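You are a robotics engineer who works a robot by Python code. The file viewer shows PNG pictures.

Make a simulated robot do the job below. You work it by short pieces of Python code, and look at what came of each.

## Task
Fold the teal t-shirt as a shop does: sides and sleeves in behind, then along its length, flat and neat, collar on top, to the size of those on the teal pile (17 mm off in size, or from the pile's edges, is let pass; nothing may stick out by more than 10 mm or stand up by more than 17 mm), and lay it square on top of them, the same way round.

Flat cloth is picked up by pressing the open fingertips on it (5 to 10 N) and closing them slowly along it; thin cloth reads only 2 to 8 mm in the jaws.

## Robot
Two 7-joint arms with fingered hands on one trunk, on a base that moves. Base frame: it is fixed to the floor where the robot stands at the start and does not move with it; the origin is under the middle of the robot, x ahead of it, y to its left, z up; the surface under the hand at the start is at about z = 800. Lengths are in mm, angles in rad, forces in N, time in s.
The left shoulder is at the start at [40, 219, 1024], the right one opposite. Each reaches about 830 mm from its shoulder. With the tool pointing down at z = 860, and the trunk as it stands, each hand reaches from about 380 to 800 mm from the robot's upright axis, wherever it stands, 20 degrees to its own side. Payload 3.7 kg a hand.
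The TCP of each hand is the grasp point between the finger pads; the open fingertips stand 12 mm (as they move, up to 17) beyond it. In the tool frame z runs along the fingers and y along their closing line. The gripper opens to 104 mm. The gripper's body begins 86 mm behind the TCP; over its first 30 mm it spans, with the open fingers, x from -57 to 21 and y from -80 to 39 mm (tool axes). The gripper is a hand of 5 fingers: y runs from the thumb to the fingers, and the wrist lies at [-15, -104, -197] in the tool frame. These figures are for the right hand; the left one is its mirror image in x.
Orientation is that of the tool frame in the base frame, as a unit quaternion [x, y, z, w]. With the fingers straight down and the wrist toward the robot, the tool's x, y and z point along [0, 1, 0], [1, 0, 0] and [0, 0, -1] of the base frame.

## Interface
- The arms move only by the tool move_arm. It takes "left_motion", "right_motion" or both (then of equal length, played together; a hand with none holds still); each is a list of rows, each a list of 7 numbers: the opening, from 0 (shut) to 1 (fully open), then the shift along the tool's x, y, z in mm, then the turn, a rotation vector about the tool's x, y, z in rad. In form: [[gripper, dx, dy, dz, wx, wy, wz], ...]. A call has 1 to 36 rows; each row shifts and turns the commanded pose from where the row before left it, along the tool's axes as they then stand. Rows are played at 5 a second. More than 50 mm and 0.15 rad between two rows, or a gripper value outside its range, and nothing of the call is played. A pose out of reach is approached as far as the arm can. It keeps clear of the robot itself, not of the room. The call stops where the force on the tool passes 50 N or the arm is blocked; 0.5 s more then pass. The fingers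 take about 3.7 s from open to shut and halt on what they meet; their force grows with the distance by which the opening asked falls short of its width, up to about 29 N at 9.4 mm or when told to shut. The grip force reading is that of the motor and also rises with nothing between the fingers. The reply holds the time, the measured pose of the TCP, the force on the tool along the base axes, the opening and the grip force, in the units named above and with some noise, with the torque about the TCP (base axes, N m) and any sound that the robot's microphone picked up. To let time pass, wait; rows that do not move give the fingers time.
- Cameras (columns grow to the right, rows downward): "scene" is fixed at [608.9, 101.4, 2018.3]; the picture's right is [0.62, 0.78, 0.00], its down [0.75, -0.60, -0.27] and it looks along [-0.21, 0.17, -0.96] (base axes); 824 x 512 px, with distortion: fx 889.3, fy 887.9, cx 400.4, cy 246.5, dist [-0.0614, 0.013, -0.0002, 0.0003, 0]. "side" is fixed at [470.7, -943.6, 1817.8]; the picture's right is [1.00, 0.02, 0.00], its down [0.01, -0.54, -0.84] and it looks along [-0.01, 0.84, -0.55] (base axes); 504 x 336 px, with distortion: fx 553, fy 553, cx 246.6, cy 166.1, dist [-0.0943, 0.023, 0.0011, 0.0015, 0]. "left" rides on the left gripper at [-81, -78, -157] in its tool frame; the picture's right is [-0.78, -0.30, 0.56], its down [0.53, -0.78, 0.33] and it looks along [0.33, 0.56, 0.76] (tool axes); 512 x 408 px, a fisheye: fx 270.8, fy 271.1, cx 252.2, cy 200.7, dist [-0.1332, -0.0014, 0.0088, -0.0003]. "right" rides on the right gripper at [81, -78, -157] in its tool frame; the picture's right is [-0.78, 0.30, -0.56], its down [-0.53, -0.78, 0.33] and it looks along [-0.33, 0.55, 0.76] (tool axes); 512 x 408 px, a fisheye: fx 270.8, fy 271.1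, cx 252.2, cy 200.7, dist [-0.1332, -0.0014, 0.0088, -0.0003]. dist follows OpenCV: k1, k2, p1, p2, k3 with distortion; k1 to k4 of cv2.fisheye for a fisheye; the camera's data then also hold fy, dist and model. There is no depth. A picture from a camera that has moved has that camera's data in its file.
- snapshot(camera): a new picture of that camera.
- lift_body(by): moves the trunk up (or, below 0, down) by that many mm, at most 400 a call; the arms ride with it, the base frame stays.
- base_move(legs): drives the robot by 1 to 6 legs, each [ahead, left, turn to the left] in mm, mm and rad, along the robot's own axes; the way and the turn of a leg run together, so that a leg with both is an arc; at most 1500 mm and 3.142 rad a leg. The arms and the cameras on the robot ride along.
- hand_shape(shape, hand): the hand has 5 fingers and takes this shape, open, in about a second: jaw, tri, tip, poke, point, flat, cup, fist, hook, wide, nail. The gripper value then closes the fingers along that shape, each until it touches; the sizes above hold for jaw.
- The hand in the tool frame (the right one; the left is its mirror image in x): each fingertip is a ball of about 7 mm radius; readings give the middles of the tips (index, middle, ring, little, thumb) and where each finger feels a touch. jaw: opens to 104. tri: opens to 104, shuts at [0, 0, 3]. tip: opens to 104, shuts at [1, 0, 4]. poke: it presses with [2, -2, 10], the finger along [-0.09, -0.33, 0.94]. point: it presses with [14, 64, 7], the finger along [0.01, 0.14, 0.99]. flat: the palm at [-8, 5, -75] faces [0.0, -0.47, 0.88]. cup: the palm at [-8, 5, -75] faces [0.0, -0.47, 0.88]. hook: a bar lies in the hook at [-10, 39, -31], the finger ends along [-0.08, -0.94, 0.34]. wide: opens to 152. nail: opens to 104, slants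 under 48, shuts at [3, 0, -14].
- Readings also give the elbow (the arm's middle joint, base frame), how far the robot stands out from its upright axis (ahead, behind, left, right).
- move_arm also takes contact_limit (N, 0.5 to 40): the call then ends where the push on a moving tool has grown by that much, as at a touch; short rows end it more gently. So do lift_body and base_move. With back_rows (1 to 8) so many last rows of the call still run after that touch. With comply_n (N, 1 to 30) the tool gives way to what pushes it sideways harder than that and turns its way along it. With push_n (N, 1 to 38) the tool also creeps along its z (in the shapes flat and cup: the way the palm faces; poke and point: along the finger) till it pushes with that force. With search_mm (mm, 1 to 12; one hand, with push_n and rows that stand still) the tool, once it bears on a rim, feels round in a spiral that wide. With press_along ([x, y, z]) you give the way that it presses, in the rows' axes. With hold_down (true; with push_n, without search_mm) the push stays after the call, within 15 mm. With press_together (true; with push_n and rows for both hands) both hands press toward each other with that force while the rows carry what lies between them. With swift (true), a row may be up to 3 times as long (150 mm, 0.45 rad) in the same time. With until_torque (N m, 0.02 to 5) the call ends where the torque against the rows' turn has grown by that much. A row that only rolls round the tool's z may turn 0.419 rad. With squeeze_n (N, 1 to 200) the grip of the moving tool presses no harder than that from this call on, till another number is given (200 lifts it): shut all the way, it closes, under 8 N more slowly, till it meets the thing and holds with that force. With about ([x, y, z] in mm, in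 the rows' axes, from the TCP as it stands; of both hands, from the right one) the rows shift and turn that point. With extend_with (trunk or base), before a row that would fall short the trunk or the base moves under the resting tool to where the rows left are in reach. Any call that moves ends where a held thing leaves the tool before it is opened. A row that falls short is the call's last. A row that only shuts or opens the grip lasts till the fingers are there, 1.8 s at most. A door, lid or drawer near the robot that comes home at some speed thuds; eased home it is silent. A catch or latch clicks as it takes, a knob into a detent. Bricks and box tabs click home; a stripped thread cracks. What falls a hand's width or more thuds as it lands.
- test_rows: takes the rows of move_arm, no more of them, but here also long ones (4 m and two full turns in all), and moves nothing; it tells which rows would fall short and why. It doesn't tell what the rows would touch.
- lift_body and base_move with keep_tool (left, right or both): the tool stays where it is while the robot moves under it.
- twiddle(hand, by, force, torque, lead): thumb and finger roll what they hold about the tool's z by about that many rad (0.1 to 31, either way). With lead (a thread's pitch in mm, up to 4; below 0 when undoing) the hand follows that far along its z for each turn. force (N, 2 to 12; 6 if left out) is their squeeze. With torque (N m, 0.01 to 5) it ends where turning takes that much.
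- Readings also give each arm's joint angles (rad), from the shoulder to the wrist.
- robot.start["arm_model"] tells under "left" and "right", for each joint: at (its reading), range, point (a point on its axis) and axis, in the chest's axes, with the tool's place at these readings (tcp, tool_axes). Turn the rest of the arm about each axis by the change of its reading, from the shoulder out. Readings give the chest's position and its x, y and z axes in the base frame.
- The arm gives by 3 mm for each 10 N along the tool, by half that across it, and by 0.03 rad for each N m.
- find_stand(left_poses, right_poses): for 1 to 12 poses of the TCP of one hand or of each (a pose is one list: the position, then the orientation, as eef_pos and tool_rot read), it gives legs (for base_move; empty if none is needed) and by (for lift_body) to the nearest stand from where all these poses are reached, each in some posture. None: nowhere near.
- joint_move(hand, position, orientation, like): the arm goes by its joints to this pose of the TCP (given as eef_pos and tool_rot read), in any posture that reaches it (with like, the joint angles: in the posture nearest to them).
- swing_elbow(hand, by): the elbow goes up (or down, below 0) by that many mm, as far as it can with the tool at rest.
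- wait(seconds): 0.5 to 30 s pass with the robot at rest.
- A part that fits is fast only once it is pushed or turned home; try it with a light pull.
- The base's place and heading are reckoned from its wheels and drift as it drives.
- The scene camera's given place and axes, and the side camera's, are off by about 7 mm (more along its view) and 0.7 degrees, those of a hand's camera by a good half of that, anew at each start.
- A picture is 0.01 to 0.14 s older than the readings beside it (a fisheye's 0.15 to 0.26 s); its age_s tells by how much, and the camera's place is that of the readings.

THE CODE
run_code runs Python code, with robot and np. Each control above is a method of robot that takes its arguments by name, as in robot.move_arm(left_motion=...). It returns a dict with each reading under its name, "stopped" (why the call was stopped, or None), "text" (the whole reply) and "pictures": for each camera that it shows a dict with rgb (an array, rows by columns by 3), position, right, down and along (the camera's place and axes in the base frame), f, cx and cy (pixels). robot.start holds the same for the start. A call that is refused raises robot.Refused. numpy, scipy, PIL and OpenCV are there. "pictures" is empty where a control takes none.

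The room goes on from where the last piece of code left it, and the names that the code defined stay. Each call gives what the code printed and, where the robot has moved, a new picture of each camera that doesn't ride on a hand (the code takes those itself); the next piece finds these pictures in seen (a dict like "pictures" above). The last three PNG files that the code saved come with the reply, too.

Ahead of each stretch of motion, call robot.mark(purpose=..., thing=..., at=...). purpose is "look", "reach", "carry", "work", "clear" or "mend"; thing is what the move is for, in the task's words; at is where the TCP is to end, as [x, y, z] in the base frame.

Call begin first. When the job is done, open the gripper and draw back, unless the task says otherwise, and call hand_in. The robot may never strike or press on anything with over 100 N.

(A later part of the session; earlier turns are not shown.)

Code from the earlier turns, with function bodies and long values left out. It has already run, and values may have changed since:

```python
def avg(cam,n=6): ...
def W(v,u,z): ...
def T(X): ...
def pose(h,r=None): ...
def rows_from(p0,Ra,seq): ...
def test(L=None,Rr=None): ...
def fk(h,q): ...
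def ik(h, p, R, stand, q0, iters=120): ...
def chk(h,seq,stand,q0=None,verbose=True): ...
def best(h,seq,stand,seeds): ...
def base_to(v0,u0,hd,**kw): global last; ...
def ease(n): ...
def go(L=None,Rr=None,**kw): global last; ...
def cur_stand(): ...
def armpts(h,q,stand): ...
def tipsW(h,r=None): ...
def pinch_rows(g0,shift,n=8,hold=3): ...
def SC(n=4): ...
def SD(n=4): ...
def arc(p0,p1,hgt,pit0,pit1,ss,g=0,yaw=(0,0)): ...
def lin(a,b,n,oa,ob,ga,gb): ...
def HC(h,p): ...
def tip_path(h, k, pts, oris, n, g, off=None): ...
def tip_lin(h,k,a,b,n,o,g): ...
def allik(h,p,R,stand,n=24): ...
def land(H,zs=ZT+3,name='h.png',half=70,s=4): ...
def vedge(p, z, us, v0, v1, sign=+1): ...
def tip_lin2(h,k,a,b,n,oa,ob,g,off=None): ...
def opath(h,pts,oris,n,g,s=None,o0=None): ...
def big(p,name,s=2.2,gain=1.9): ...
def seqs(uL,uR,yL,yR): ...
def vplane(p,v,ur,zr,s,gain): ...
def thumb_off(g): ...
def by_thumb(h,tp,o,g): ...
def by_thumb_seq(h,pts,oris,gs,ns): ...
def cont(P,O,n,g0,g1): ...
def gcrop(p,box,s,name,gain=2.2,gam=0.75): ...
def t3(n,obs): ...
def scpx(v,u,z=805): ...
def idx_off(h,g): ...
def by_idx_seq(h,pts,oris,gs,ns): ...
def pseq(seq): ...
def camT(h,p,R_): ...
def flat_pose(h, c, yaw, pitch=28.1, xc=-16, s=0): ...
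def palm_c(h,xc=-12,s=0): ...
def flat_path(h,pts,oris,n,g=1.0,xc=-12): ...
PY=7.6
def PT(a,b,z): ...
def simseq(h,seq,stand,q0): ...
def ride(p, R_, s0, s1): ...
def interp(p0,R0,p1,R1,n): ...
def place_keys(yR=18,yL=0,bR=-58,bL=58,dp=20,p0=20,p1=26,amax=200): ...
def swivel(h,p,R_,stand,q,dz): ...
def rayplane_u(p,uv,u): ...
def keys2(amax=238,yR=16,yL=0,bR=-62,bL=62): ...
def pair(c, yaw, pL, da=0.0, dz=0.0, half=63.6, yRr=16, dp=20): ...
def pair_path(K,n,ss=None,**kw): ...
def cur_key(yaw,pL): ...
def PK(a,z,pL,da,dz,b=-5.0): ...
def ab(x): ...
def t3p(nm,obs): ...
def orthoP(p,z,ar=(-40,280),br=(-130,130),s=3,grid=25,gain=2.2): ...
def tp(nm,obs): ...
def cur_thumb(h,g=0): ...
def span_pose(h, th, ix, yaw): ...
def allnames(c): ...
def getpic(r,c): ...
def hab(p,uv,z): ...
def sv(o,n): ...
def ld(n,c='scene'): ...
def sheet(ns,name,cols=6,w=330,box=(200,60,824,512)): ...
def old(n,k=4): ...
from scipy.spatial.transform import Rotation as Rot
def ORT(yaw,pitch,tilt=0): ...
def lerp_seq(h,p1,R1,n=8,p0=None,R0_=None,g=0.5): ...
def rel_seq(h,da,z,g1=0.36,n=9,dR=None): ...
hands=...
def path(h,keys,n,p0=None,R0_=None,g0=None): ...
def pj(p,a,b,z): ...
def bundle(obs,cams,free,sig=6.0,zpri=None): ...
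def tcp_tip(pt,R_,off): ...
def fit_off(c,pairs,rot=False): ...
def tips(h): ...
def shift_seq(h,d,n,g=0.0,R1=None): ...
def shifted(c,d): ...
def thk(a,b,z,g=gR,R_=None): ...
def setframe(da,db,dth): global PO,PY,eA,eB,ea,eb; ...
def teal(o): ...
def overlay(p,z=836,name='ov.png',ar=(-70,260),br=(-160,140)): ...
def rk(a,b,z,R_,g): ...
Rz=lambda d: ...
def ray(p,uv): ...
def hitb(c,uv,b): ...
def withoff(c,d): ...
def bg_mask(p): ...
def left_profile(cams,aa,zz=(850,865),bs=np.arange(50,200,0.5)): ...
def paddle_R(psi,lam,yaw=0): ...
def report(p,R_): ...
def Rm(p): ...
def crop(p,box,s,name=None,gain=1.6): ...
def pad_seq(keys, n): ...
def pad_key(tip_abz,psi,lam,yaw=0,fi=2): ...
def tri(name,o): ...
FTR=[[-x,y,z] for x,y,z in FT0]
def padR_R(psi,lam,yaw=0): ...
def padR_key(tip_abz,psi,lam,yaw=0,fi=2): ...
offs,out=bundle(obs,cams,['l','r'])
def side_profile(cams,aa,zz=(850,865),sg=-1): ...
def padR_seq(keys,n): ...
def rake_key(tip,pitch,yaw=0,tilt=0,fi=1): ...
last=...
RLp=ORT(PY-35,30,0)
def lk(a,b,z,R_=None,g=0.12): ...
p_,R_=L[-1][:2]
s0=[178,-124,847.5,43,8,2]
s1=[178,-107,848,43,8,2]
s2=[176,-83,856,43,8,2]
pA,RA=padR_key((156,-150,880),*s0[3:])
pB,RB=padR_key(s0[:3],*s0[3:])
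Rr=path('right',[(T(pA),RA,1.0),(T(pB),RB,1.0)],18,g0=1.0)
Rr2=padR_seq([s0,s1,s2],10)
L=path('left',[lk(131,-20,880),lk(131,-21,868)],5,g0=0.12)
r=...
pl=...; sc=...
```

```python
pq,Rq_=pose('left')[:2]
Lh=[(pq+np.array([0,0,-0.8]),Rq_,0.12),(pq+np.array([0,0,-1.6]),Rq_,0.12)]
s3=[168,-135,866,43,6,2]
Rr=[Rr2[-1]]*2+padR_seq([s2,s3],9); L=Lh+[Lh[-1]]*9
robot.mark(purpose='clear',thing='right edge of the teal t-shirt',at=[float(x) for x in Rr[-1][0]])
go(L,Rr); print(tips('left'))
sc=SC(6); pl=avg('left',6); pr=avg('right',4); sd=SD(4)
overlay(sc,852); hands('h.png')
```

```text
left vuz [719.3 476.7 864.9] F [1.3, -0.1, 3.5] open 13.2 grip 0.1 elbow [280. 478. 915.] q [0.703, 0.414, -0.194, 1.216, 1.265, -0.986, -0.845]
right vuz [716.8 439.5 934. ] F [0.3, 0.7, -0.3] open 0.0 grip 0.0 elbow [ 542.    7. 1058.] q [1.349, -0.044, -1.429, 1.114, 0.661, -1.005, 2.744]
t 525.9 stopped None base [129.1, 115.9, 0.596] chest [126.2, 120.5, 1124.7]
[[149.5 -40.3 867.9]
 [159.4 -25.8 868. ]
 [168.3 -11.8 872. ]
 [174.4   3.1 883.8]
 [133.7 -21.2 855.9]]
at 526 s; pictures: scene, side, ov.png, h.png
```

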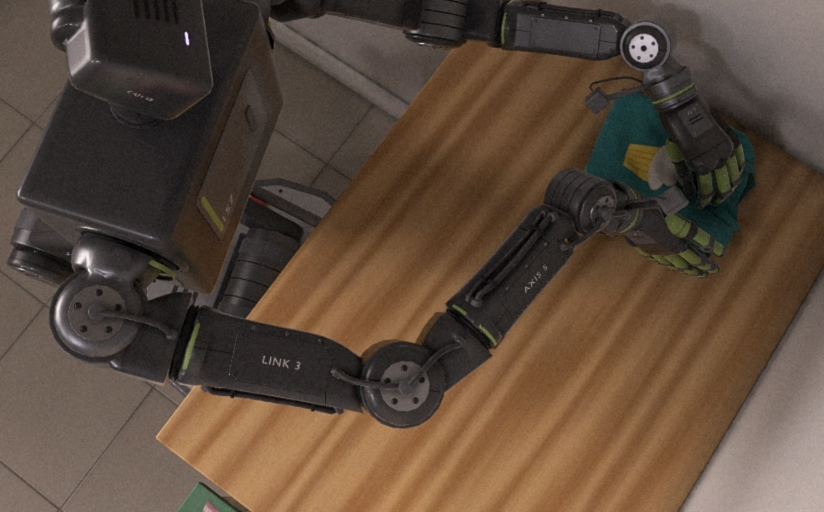

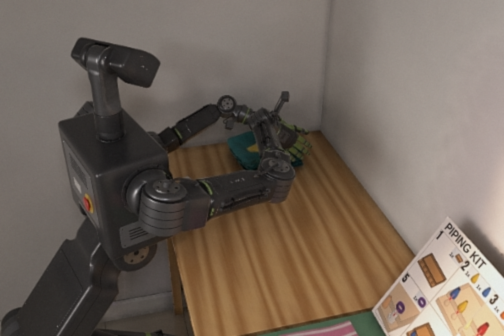

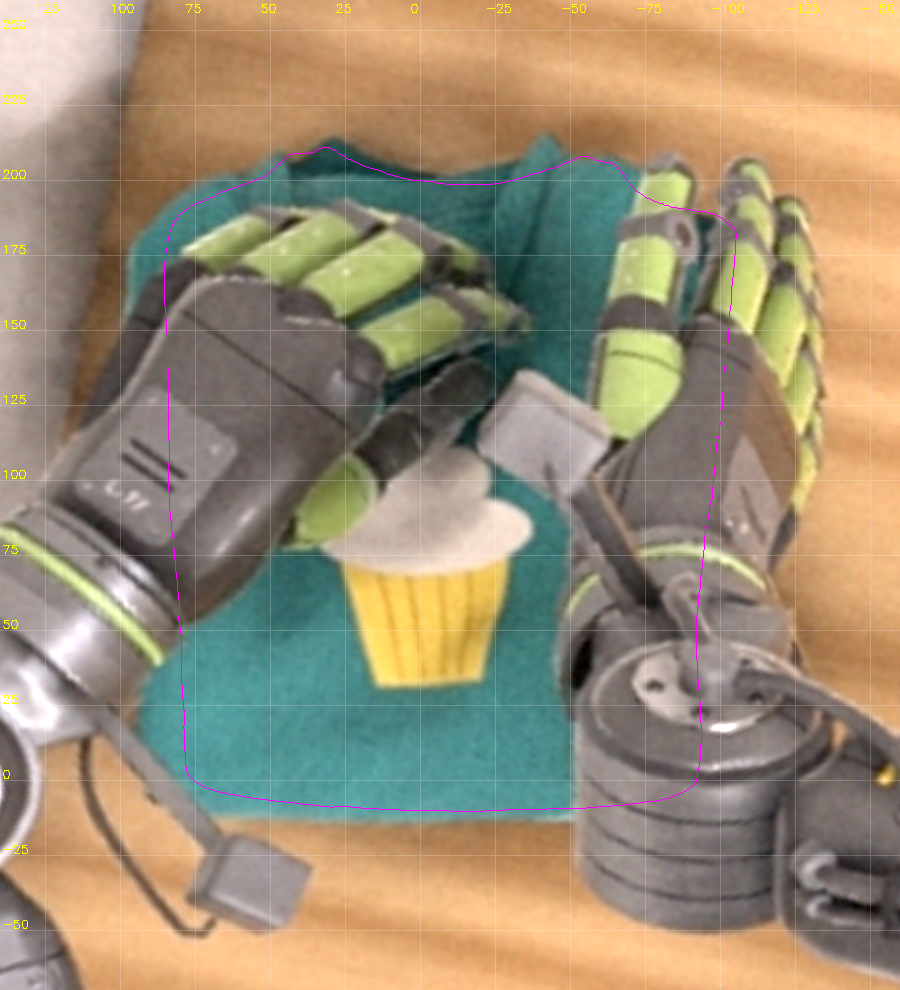

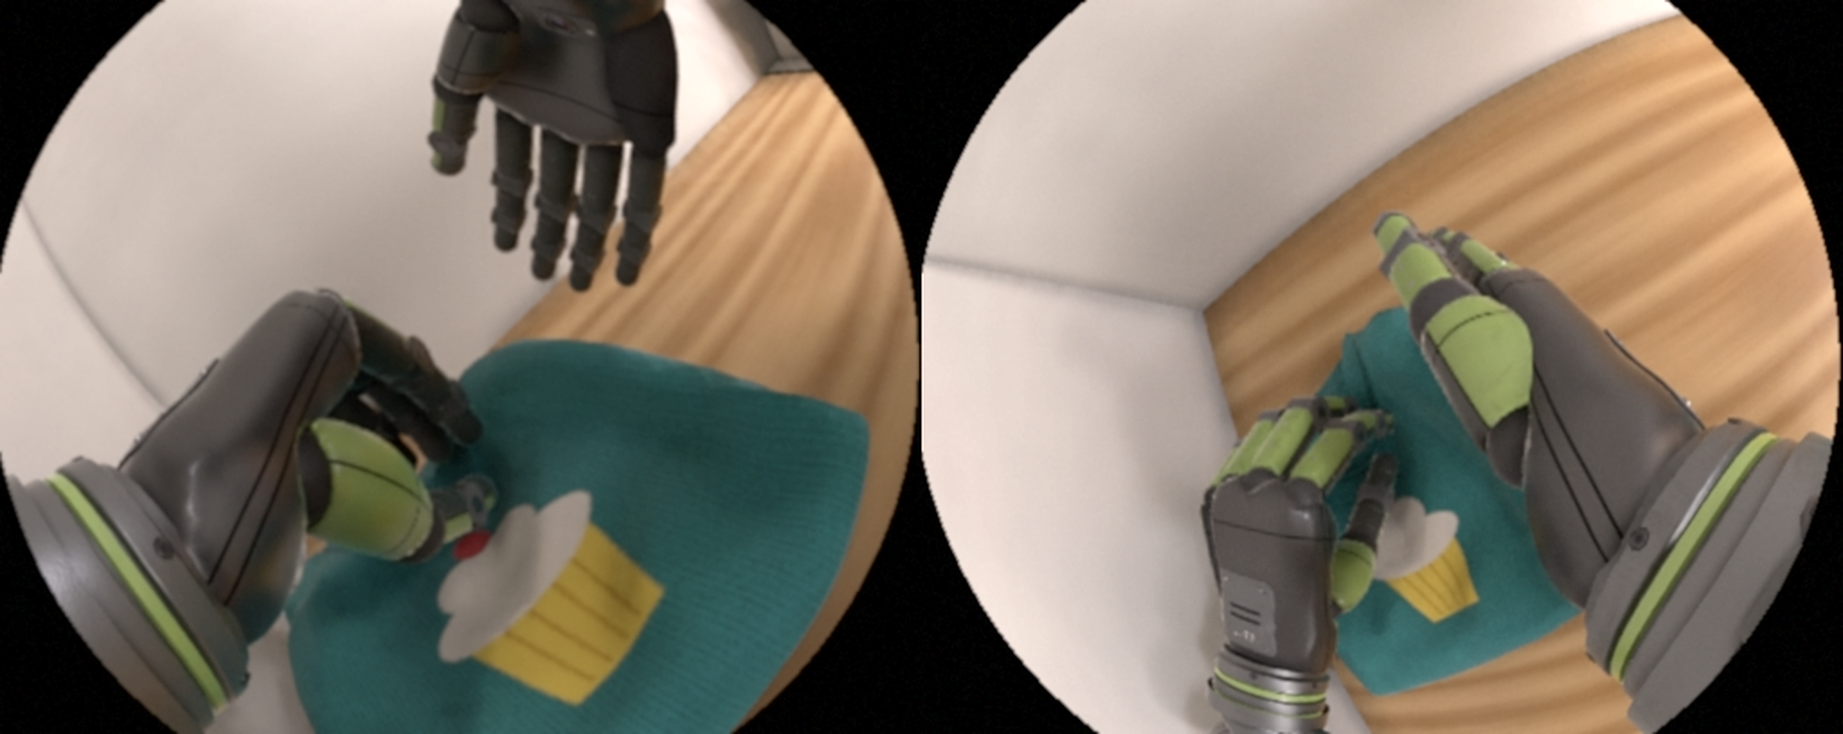

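```python
Rv=ORT(PY+25,34,0); pr0,Rr0=pose('right')[:2]; q=ab(T(pr0)); dvr=(Rr0.inv()*Rv).as_rotvec(); print(q,np.degrees(np.linalg.norm(dvr)))
Rr=path('right',[(PT(q[0]-25,q[1]-55,q[2]-2),Rr0*Rot.from_rotvec(dvr*0.3),1.0),(PT(55,-195,905),Rv,1.0)],15,g0=1.0)
for p_,R_,g in Rr[::2]:
    tp_=np.array([ab(T(p_+R_.apply(t))) for t in FTR]); i=tp_[:,2].argmin(); print(np.round(ab(T(p_))),'lowest',np.round(tp_[i]),'thumb',np.round(tp_[4]),'cam',np.round(ab(T(p_+R_.apply([81,-78,-157])))))
r=robot.test_rows(right_motion=rows_from(*pose('right'),Rr)); print(r['text'])
if 'every row is in reach' in r['text']:
    robot.mark(purpose='reach',thing='right edge of the teal t-shirt',at=[float(x) for x in Rr[-1][0]])
    go(None,Rr)
    sc=SC(6); pl=avg('left',6); pr=avg('right',8); sd=SD(4)
    overlay(sc,852); hands('h.png')
```

```text
[133.2 -63.5 934. ] 103.8061603214098
[129. -72. 934.] lowest [ 170. -146.  872.] thumb [ 181. -134.  958.] cam [  79. -151. 1103.]
[120. -95. 933.] lowest [ 140. -179.  885.] thumb [ 173. -147.  972.] cam [  57. -154. 1106.]
[ 108. -118.  932.] lowest [ 144. -206.  903.] thumb [ 161. -156.  986.] cam [  28. -155. 1104.]
[  96. -141.  929.] lowest [ 146. -226.  925.] thumb [ 143. -159.  997.] cam [  -7. -156. 1092.]
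[  83. -161.  924.] lowest [ 144. -237.  945.] thumb [ 120. -158. 1000.] cam [ -43. -160. 1070.]
[  72. -178.  917.] lowest [ 136. -239.  961.] thumb [  96. -156.  995.] cam [ -76. -168. 1042.]
[  62. -188.  911.] lowest [ 126. -234.  971.] thumb [  73. -152.  986.] cam [-101. -177. 1014.]
[  55. -195.  905.] lowest [  56. -149.  976.] thumb [  56. -149.  976.] cam [-117. -186.  992.]
every row is in reach
right fingertips at the last pose, as now bent (base frame): [[586.0, 531.0, 979.0], [610.0, 525.0, 981.0], [622.0, 505.0, 980.0], [624.0, 471.0, 978.0], [535.0, 512.0, 976.0]]
left vuz [719.4 477.1 864.9] F [1.2, -0.7, 3.2] open 13.4 grip 0.0 elbow [280. 479. 915.] q [0.707, 0.414, -0.194, 1.213, 1.267, -0.988, -0.846]
right vuz [665.3 296.  905.3] F [0.4, 0.3, -0.4] open 0.0 grip 0.0 elbow [ 572.  -83. 1155.] q [1.7, 0.25, -2.096, 1.852, 0.148, -1.143, 1.991]
t 530.0 stopped None base [129.1, 115.9, 0.596] chest [126.3, 120.0, 1124.3]
at 530 s; pictures: scene, side, ov.png, h.png
```

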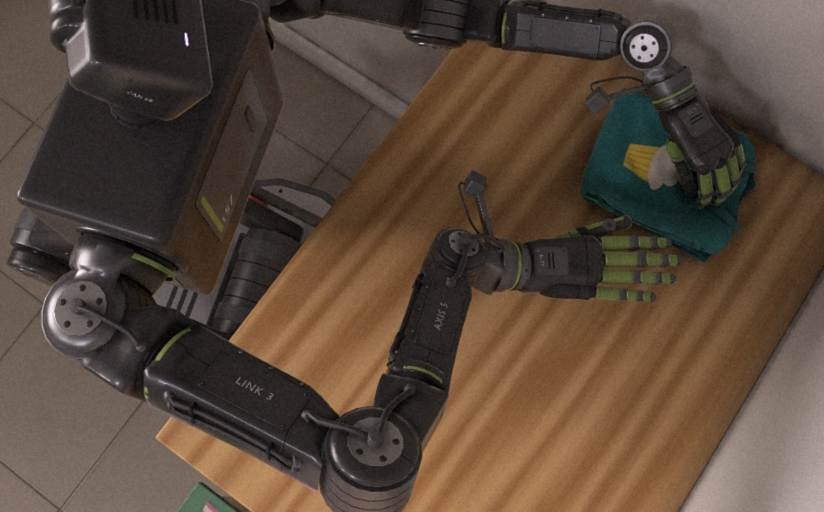

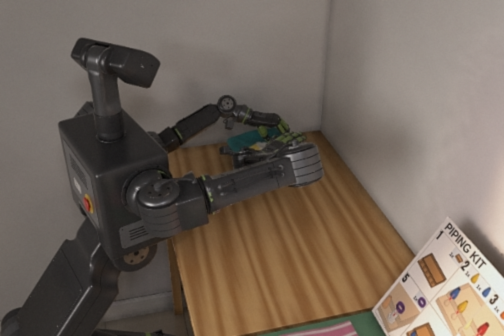

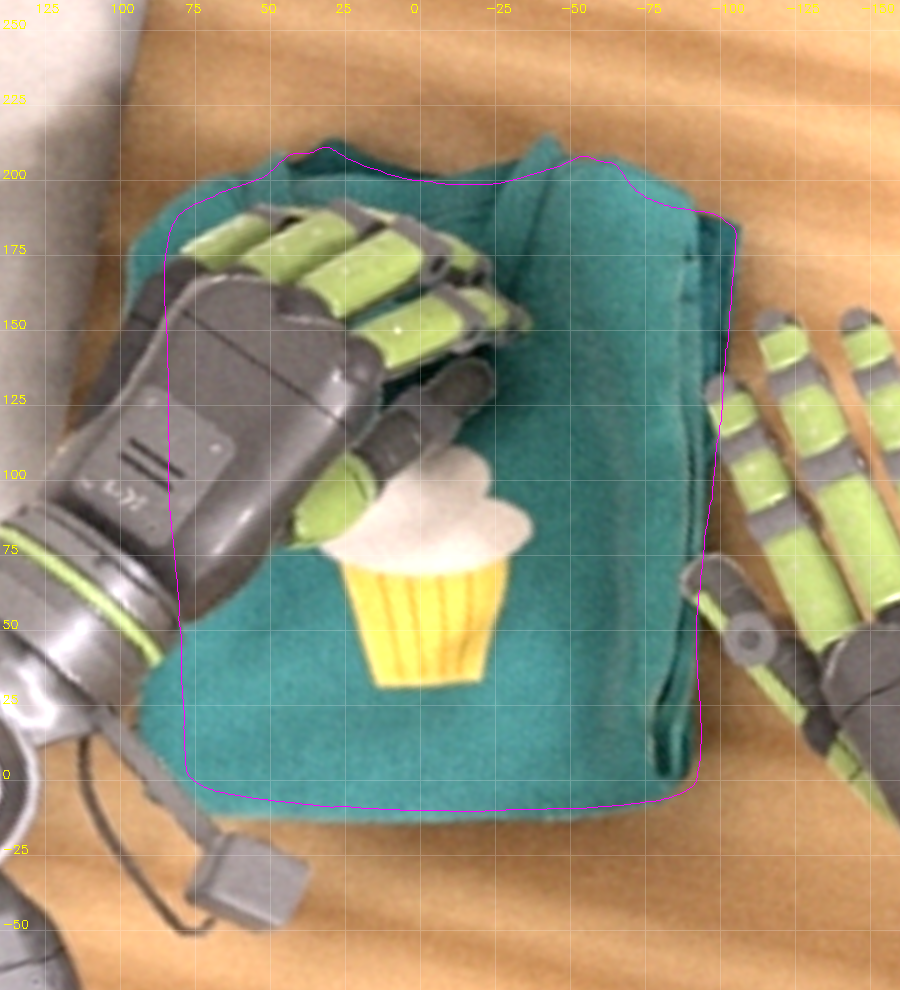

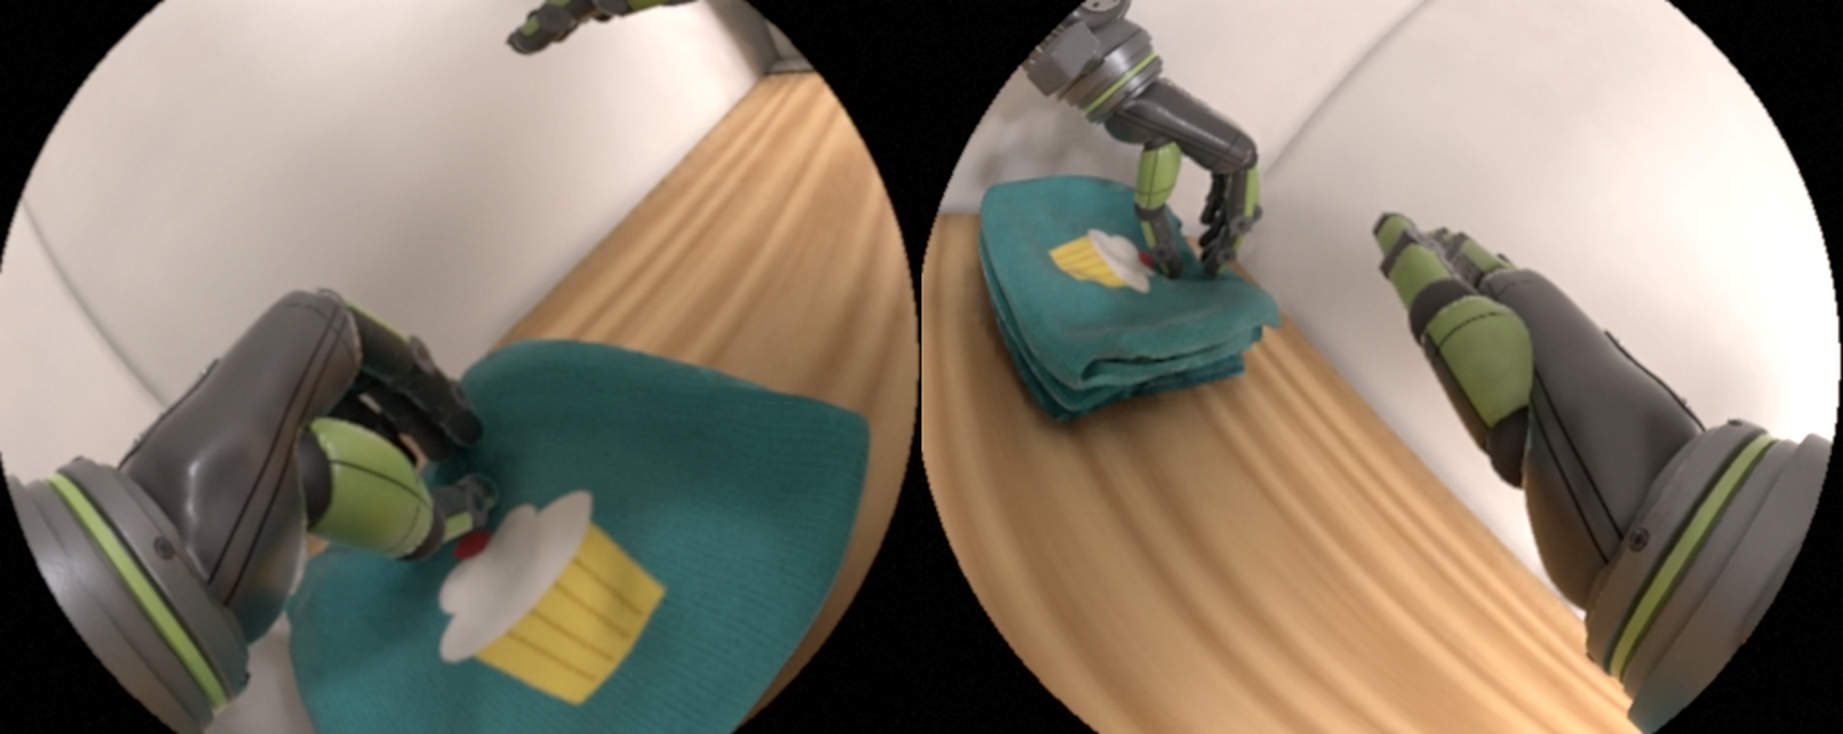

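```python
cr=HC('right',pr); cl=HC('left',pl)
gcrop(cr,(50,110,220,245),7,'c1.png',2.4); gcrop(sc,(600,190,750,275),8,'c2.png',2.0)
prs=[(out['cupBL'],(70.5,139.5)),(out['cupBR'],(78,149.5))]
print(pj(cr,*out['cupBL']),pj(cr,*out['cupBR']),pj(cr,*out['cupTR']),pj(cr,196.4,-86.7,800.9))
```

```text
[ 60.3 134.9] [ 75.1 151.1] [105.2 155. ] [172.  202.7]
at 530 s; pictures: c1.png, c2.png
```

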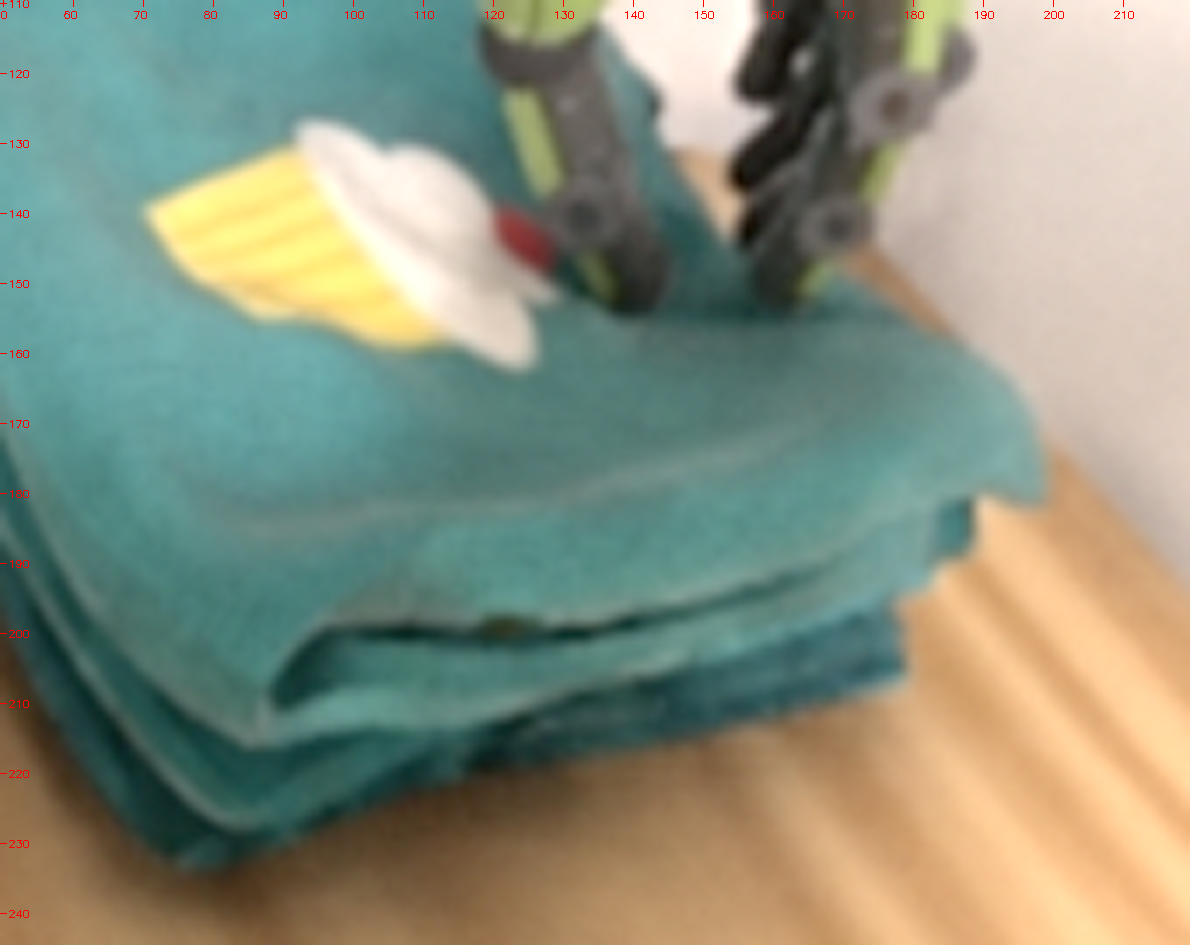

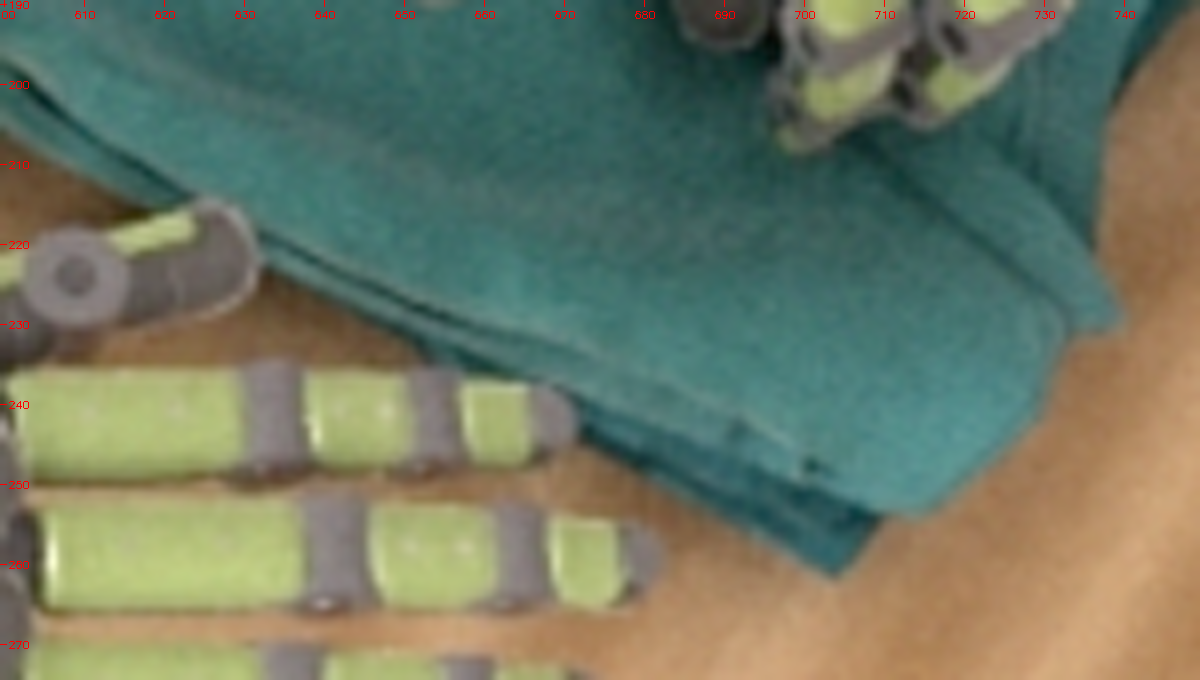

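```python
prs=[(out['cupBL'],(70.3,139.7)),(out['cupBR'],(85.7,155)),(out['cupTR'],(114,158.3)),(out['cupTL'],(92,130.3)),((196.4,-86.7,800.9),(178.5,206.5))]
cr2=fit_off(cr,prs)
tri('shR tip',[(sc,(714.5,254)),(cr2,(198.8,181.3))])
tri('hem corner',[(sc,(702.5,251)),(cr2,(188.5,180.5))])
gcrop(cl,(230,170,500,400),4,'c1.png',2.6)
print(ab(T(np.array(cl['position']))))
```

```text
off abz [-12.5   6.5   2.2] res [-0.9 -0.5 -0.1  0.7  0.9  1.1 -0.3 -0.6  0.1 -1.4]
shR tip [194.7 -89.9 851. ] [array([-0. ,  0.2]), array([-0.1, -0.2])]
hem corner [178.6 -86.6 847.4] [array([ 0.9, -2.9]), array([1.6, 2.7])]
[-23.6  -7.8 960.3]
at 530 s; pictures: c1.png
```

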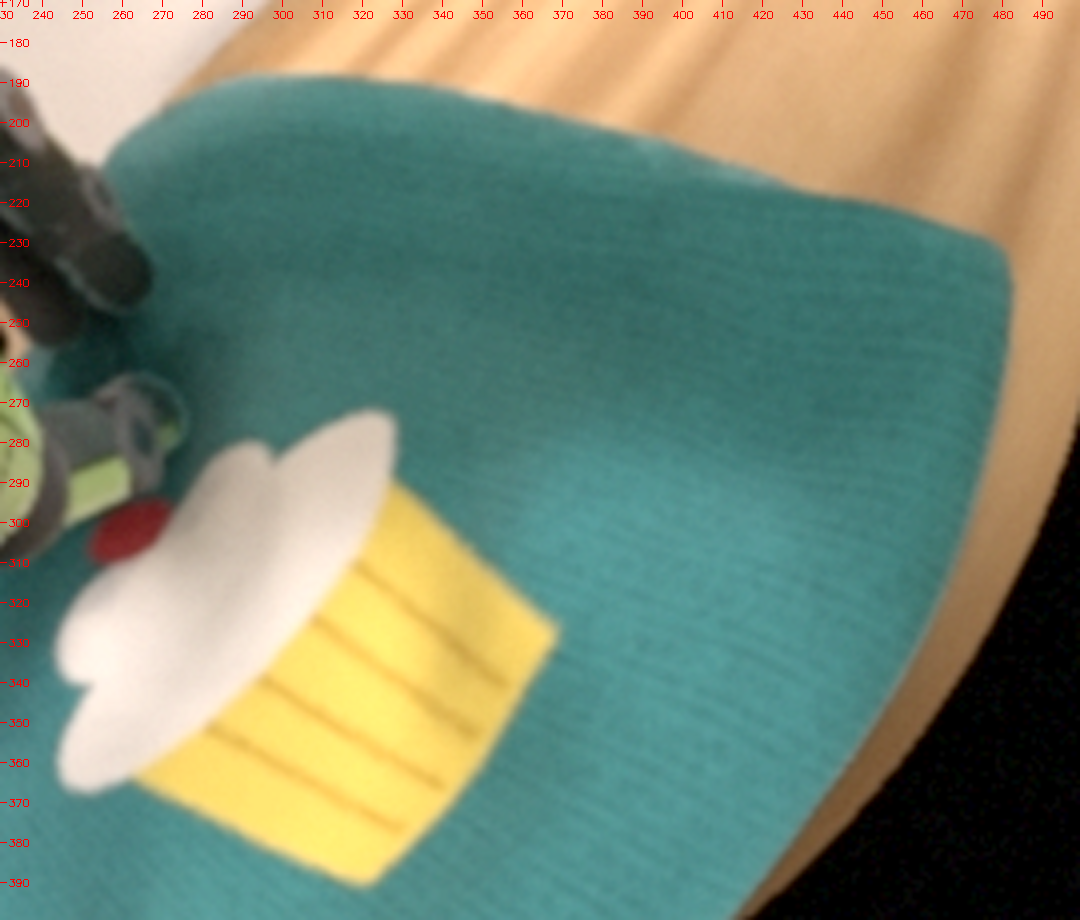

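```python
prs=[(out['cupBL'],(320,391.5)),(out['cupBR'],(369.5,326.3)),(out['cupTR'],(327.5,289)),(out['cupTL'],(262,363.5))]
cl2=fit_off(cl,prs)
for uv in [(256,210),(270,196),(290,188),(320,188.3),(350,193),(380,201),(410,210.5),(440,218.5),(475,228.5)]:
    print(uv,[tuple(int(x) for x in np.round(hitb(cl2,uv,b))) for b in (-65,-75,-85)])
for uv in [(178,154.5),(188,160),(195,166)]:
    print(uv,[tuple(int(x) for x in np.round(hitb(cr2,uv,b))) for b in (-45,-60,-75)])
```

```text
off abz [-3.9  1.3  0.9] res [ 0.9  0.2 -0.6  0.3 -0.3 -0.6 -0.   0.1]
(256, 210) [(208, -65, 858), (248, -75, 841), (289, -85, 823)]
(270, 196) [(147, -65, 884), (177, -75, 871), (207, -85, 858)]
(290, 188) [(109, -65, 894), (132, -75, 883), (156, -85, 872)]
(320, 188.3) [(79, -65, 896), (97, -75, 885), (115, -85, 874)]
(350, 193) [(58, -65, 895), (72, -75, 883), (87, -85, 872)]
(380, 201) [(41, -65, 892), (53, -75, 880), (64, -85, 868)]
(410, 210.5) [(26, -65, 888), (35, -75, 876), (44, -85, 863)]
(440, 218.5) [(10, -65, 886), (17, -75, 873), (23, -85, 861)]
(475, 228.5) [(-8, -65, 884), (-4, -75, 871), (-1, -85, 858)]
(178, 154.5) [(187, -45, 861), (151, -60, 876), (116, -75, 891)]
(188, 160) [(233, -45, 847), (192, -60, 863), (152, -75, 880)]
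(195, 166) [(279, -45, 829), (233, -60, 848), (188, -75, 866)]
at 530 s; pictures: none, as the robot has not moved
```

```python
ORf=np.array([10,-5,-1.5])
def fR_key(tip,yaw,pitch,tilt=0,fi=1):
    R_=ORT(PY+yaw,pitch,tilt); return (T(W(*PT(*(np.array(tip,float)+ORf)))-R_.apply(np.array(FTR[fi],float))),R_,1.0)
kA=fR_key((128,-85,915),55,32); kB=fR_key((137,-63,890),60,31); kC=fR_key((137,-64,874),60,31); kD=fR_key((135,-71,861),60,31)
for k in (kB,kD):
    p_=W(*k[0]); print([tuple(int(x) for x in np.round(ab(T(p_+k[1].apply(t)))-ORf)) for t in FTR+[[-8,5,-75],[81,-78,-157],[-15,-104,-197]]])
Rr=path('right',[kA,kB],12,g0=1.0)
for p_,R_,g in Rr[::2]: print([tuple(int(x) for x in np.round(ab(T(p_+R_.apply(t)))-ORf)) for t in FTR])
Rr2=path('right',[kC,kD],8,p0=Rr[-1][0],R0_=Rr[-1][1],g0=1.0)
test(None,Rr+Rr2)
```

```text
[(113, -63, 889), (137, -63, 890), (152, -83, 888), (158, -117, 888), (64, -87, 888), (78, -162, 886), (-56, -216, 913), (6, -301, 934)]
[(111, -71, 860), (135, -71, 861), (150, -91, 859), (156, -125, 859), (62, -95, 859), (76, -170, 857), (-58, -224, 884), (4, -309, 905)]
[(100, -148, 977), (120, -161, 979), (123, -186, 976), (109, -218, 975), (46, -142, 974)]
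[(100, -137, 968), (121, -147, 969), (126, -172, 966), (116, -205, 965), (46, -136, 965)]
[(100, -121, 953), (123, -128, 954), (131, -153, 952), (124, -186, 951), (46, -126, 950)]
[(102, -102, 934), (126, -107, 935), (136, -130, 933), (135, -164, 932), (49, -115, 932)]
[(104, -84, 915), (128, -86, 916), (141, -108, 914), (144, -142, 914), (53, -104, 914)]
[(110, -69, 897), (134, -70, 898), (149, -90, 896), (154, -124, 895), (61, -92, 896)]
every row is in reach
right fingertips at the last pose, as now bent (base frame): [[558.0, 608.0, 859.0], [582.0, 617.0, 861.0], [603.0, 607.0, 860.0], [624.0, 581.0, 859.0], [528.0, 563.0, 858.0]]
at 530 s; pictures: scene, side
```

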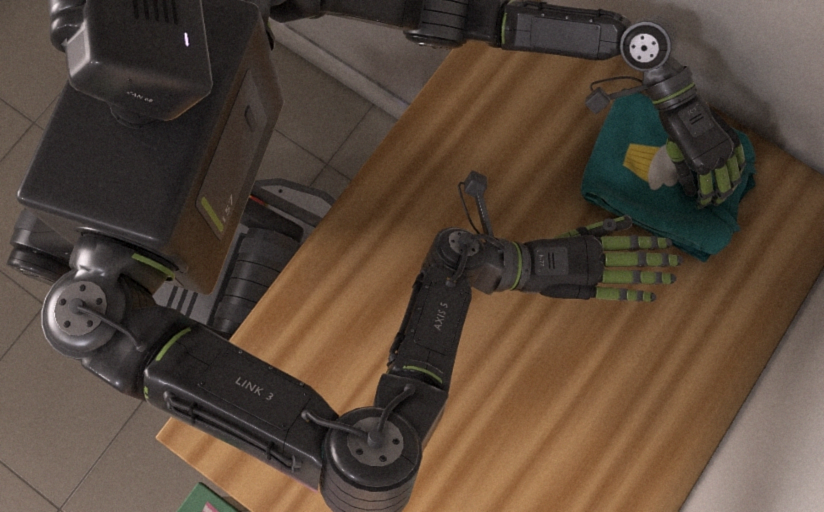

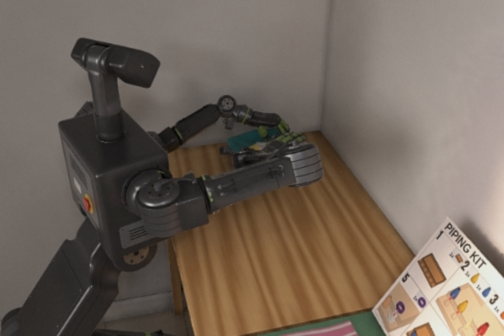

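```python
kB=fR_key((136,-62,890),60,31); kC=fR_key((136,-62,875),60,31); kD=fR_key((135,-66,860),60,31)
Rr=path('right',[kA,kB],12,g0=1.0)
robot.mark(purpose='work',thing='right edge of the teal t-shirt',at=[float(x) for x in W(*kD[0])])
go(None,Rr); print(tips('right'))
sc=SC(4); pl=avg('left',4); overlay(sc,882,name='c1.png'); pr=avg('right',4); hands('h.png')
```

```text
left vuz [719.5 476.9 865.1] F [1.1, -0.2, 3.1] open 13.9 grip 0.0 elbow [280. 478. 918.] q [0.702, 0.412, -0.194, 1.21, 1.269, -0.983, -0.855]
right vuz [694.2 364.7 817.6] F [0.3, 0.5, -0.2] open 0.0 grip 0.2 elbow [ 565.  -77. 1057.] q [1.361, 0.23, -1.908, 1.218, -0.475, -0.115, 2.019]
t 533.0 stopped None base [129.1, 115.9, 0.596] chest [126.4, 119.9, 1127.8]
[[ 121.4  -66.2  887.9]
 [ 146.3  -68.4  889.8]
 [ 161.   -87.4  888.6]
 [ 168.6 -120.5  887.7]
 [  74.3  -91.9  886.2]]
at 533 s; pictures: scene, side, c1.png, h.png
```

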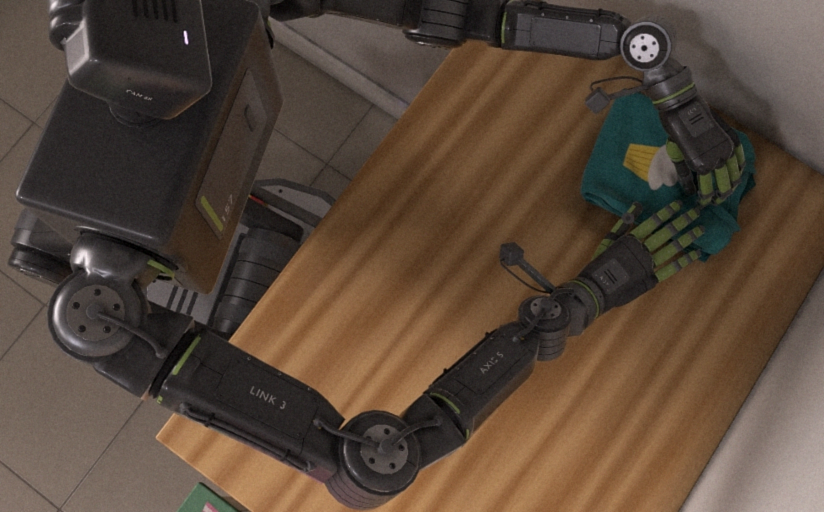

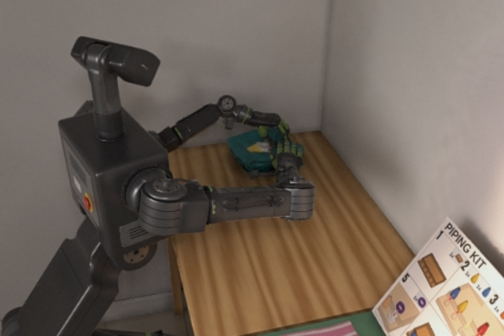

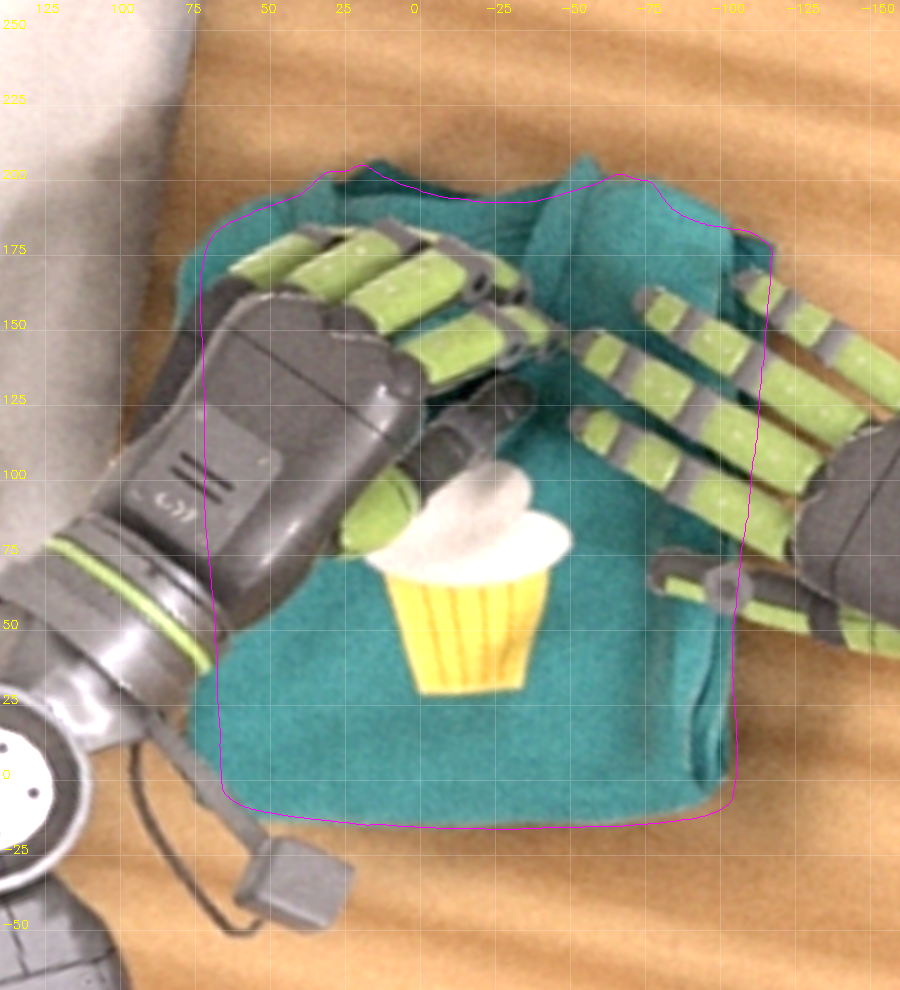

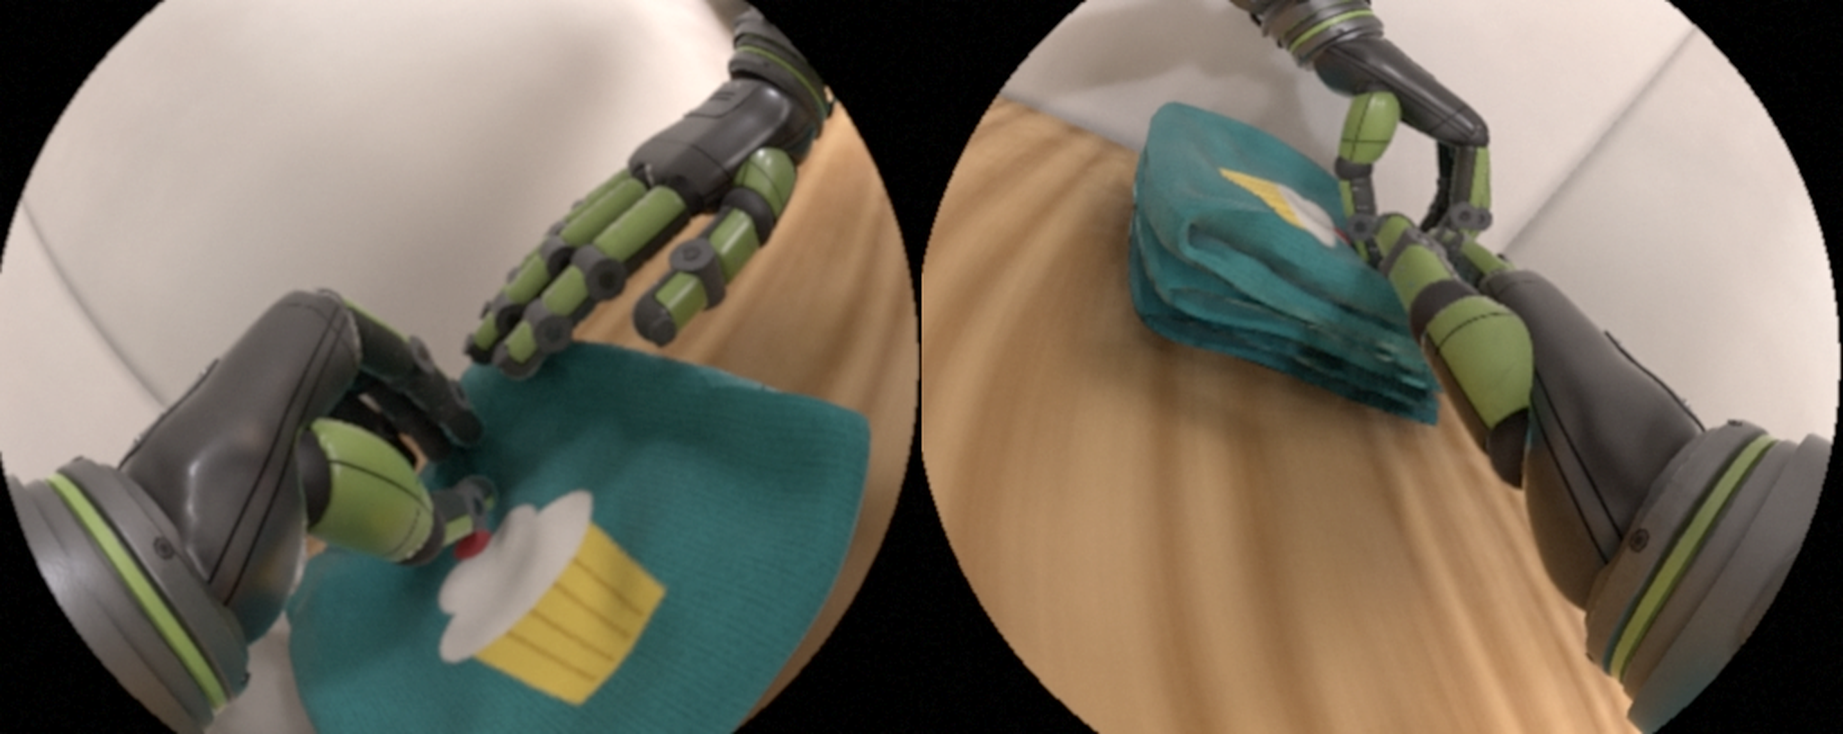

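```python
kC=fR_key((134,-63,876),60,31); kD=fR_key((133,-67,859),60,31)
go(None,path('right',[kC,kD],10,g0=1.0),contact_limit=3.0); print(tips('right')); print([l for l in last['text'].split('\n') if 'touch' in l])
sc=SC(4); pl=avg('left',4); overlay(sc,852); pr=avg('right',4); hands('h.png')
```

```text
left vuz [719.2 477.1 864.9] F [0.7, -0.3, 3.3] open 13.0 grip 0.1 elbow [280. 478. 918.] q [0.702, 0.412, -0.194, 1.208, 1.269, -0.984, -0.855]
right vuz [692.7 359.4 785.7] F [0.4, 0.8, 1.1] open 0.0 grip 0.1 elbow [ 556.  -81. 1022.] q [1.241, 0.236, -1.81, 1.162, -0.548, -0.082, 1.962]
t 535.5 stopped None base [129.1, 115.9, 0.596] chest [126.3, 119.9, 1127.8]
[[ 118.9  -71.2  856. ]
 [ 143.8  -73.5  857.9]
 [ 158.4  -92.5  856.8]
 [ 166.  -125.6  855.9]
 [  71.8  -96.7  854.3]]
[]
at 535 s; pictures: scene, side, ov.png, h.png
```

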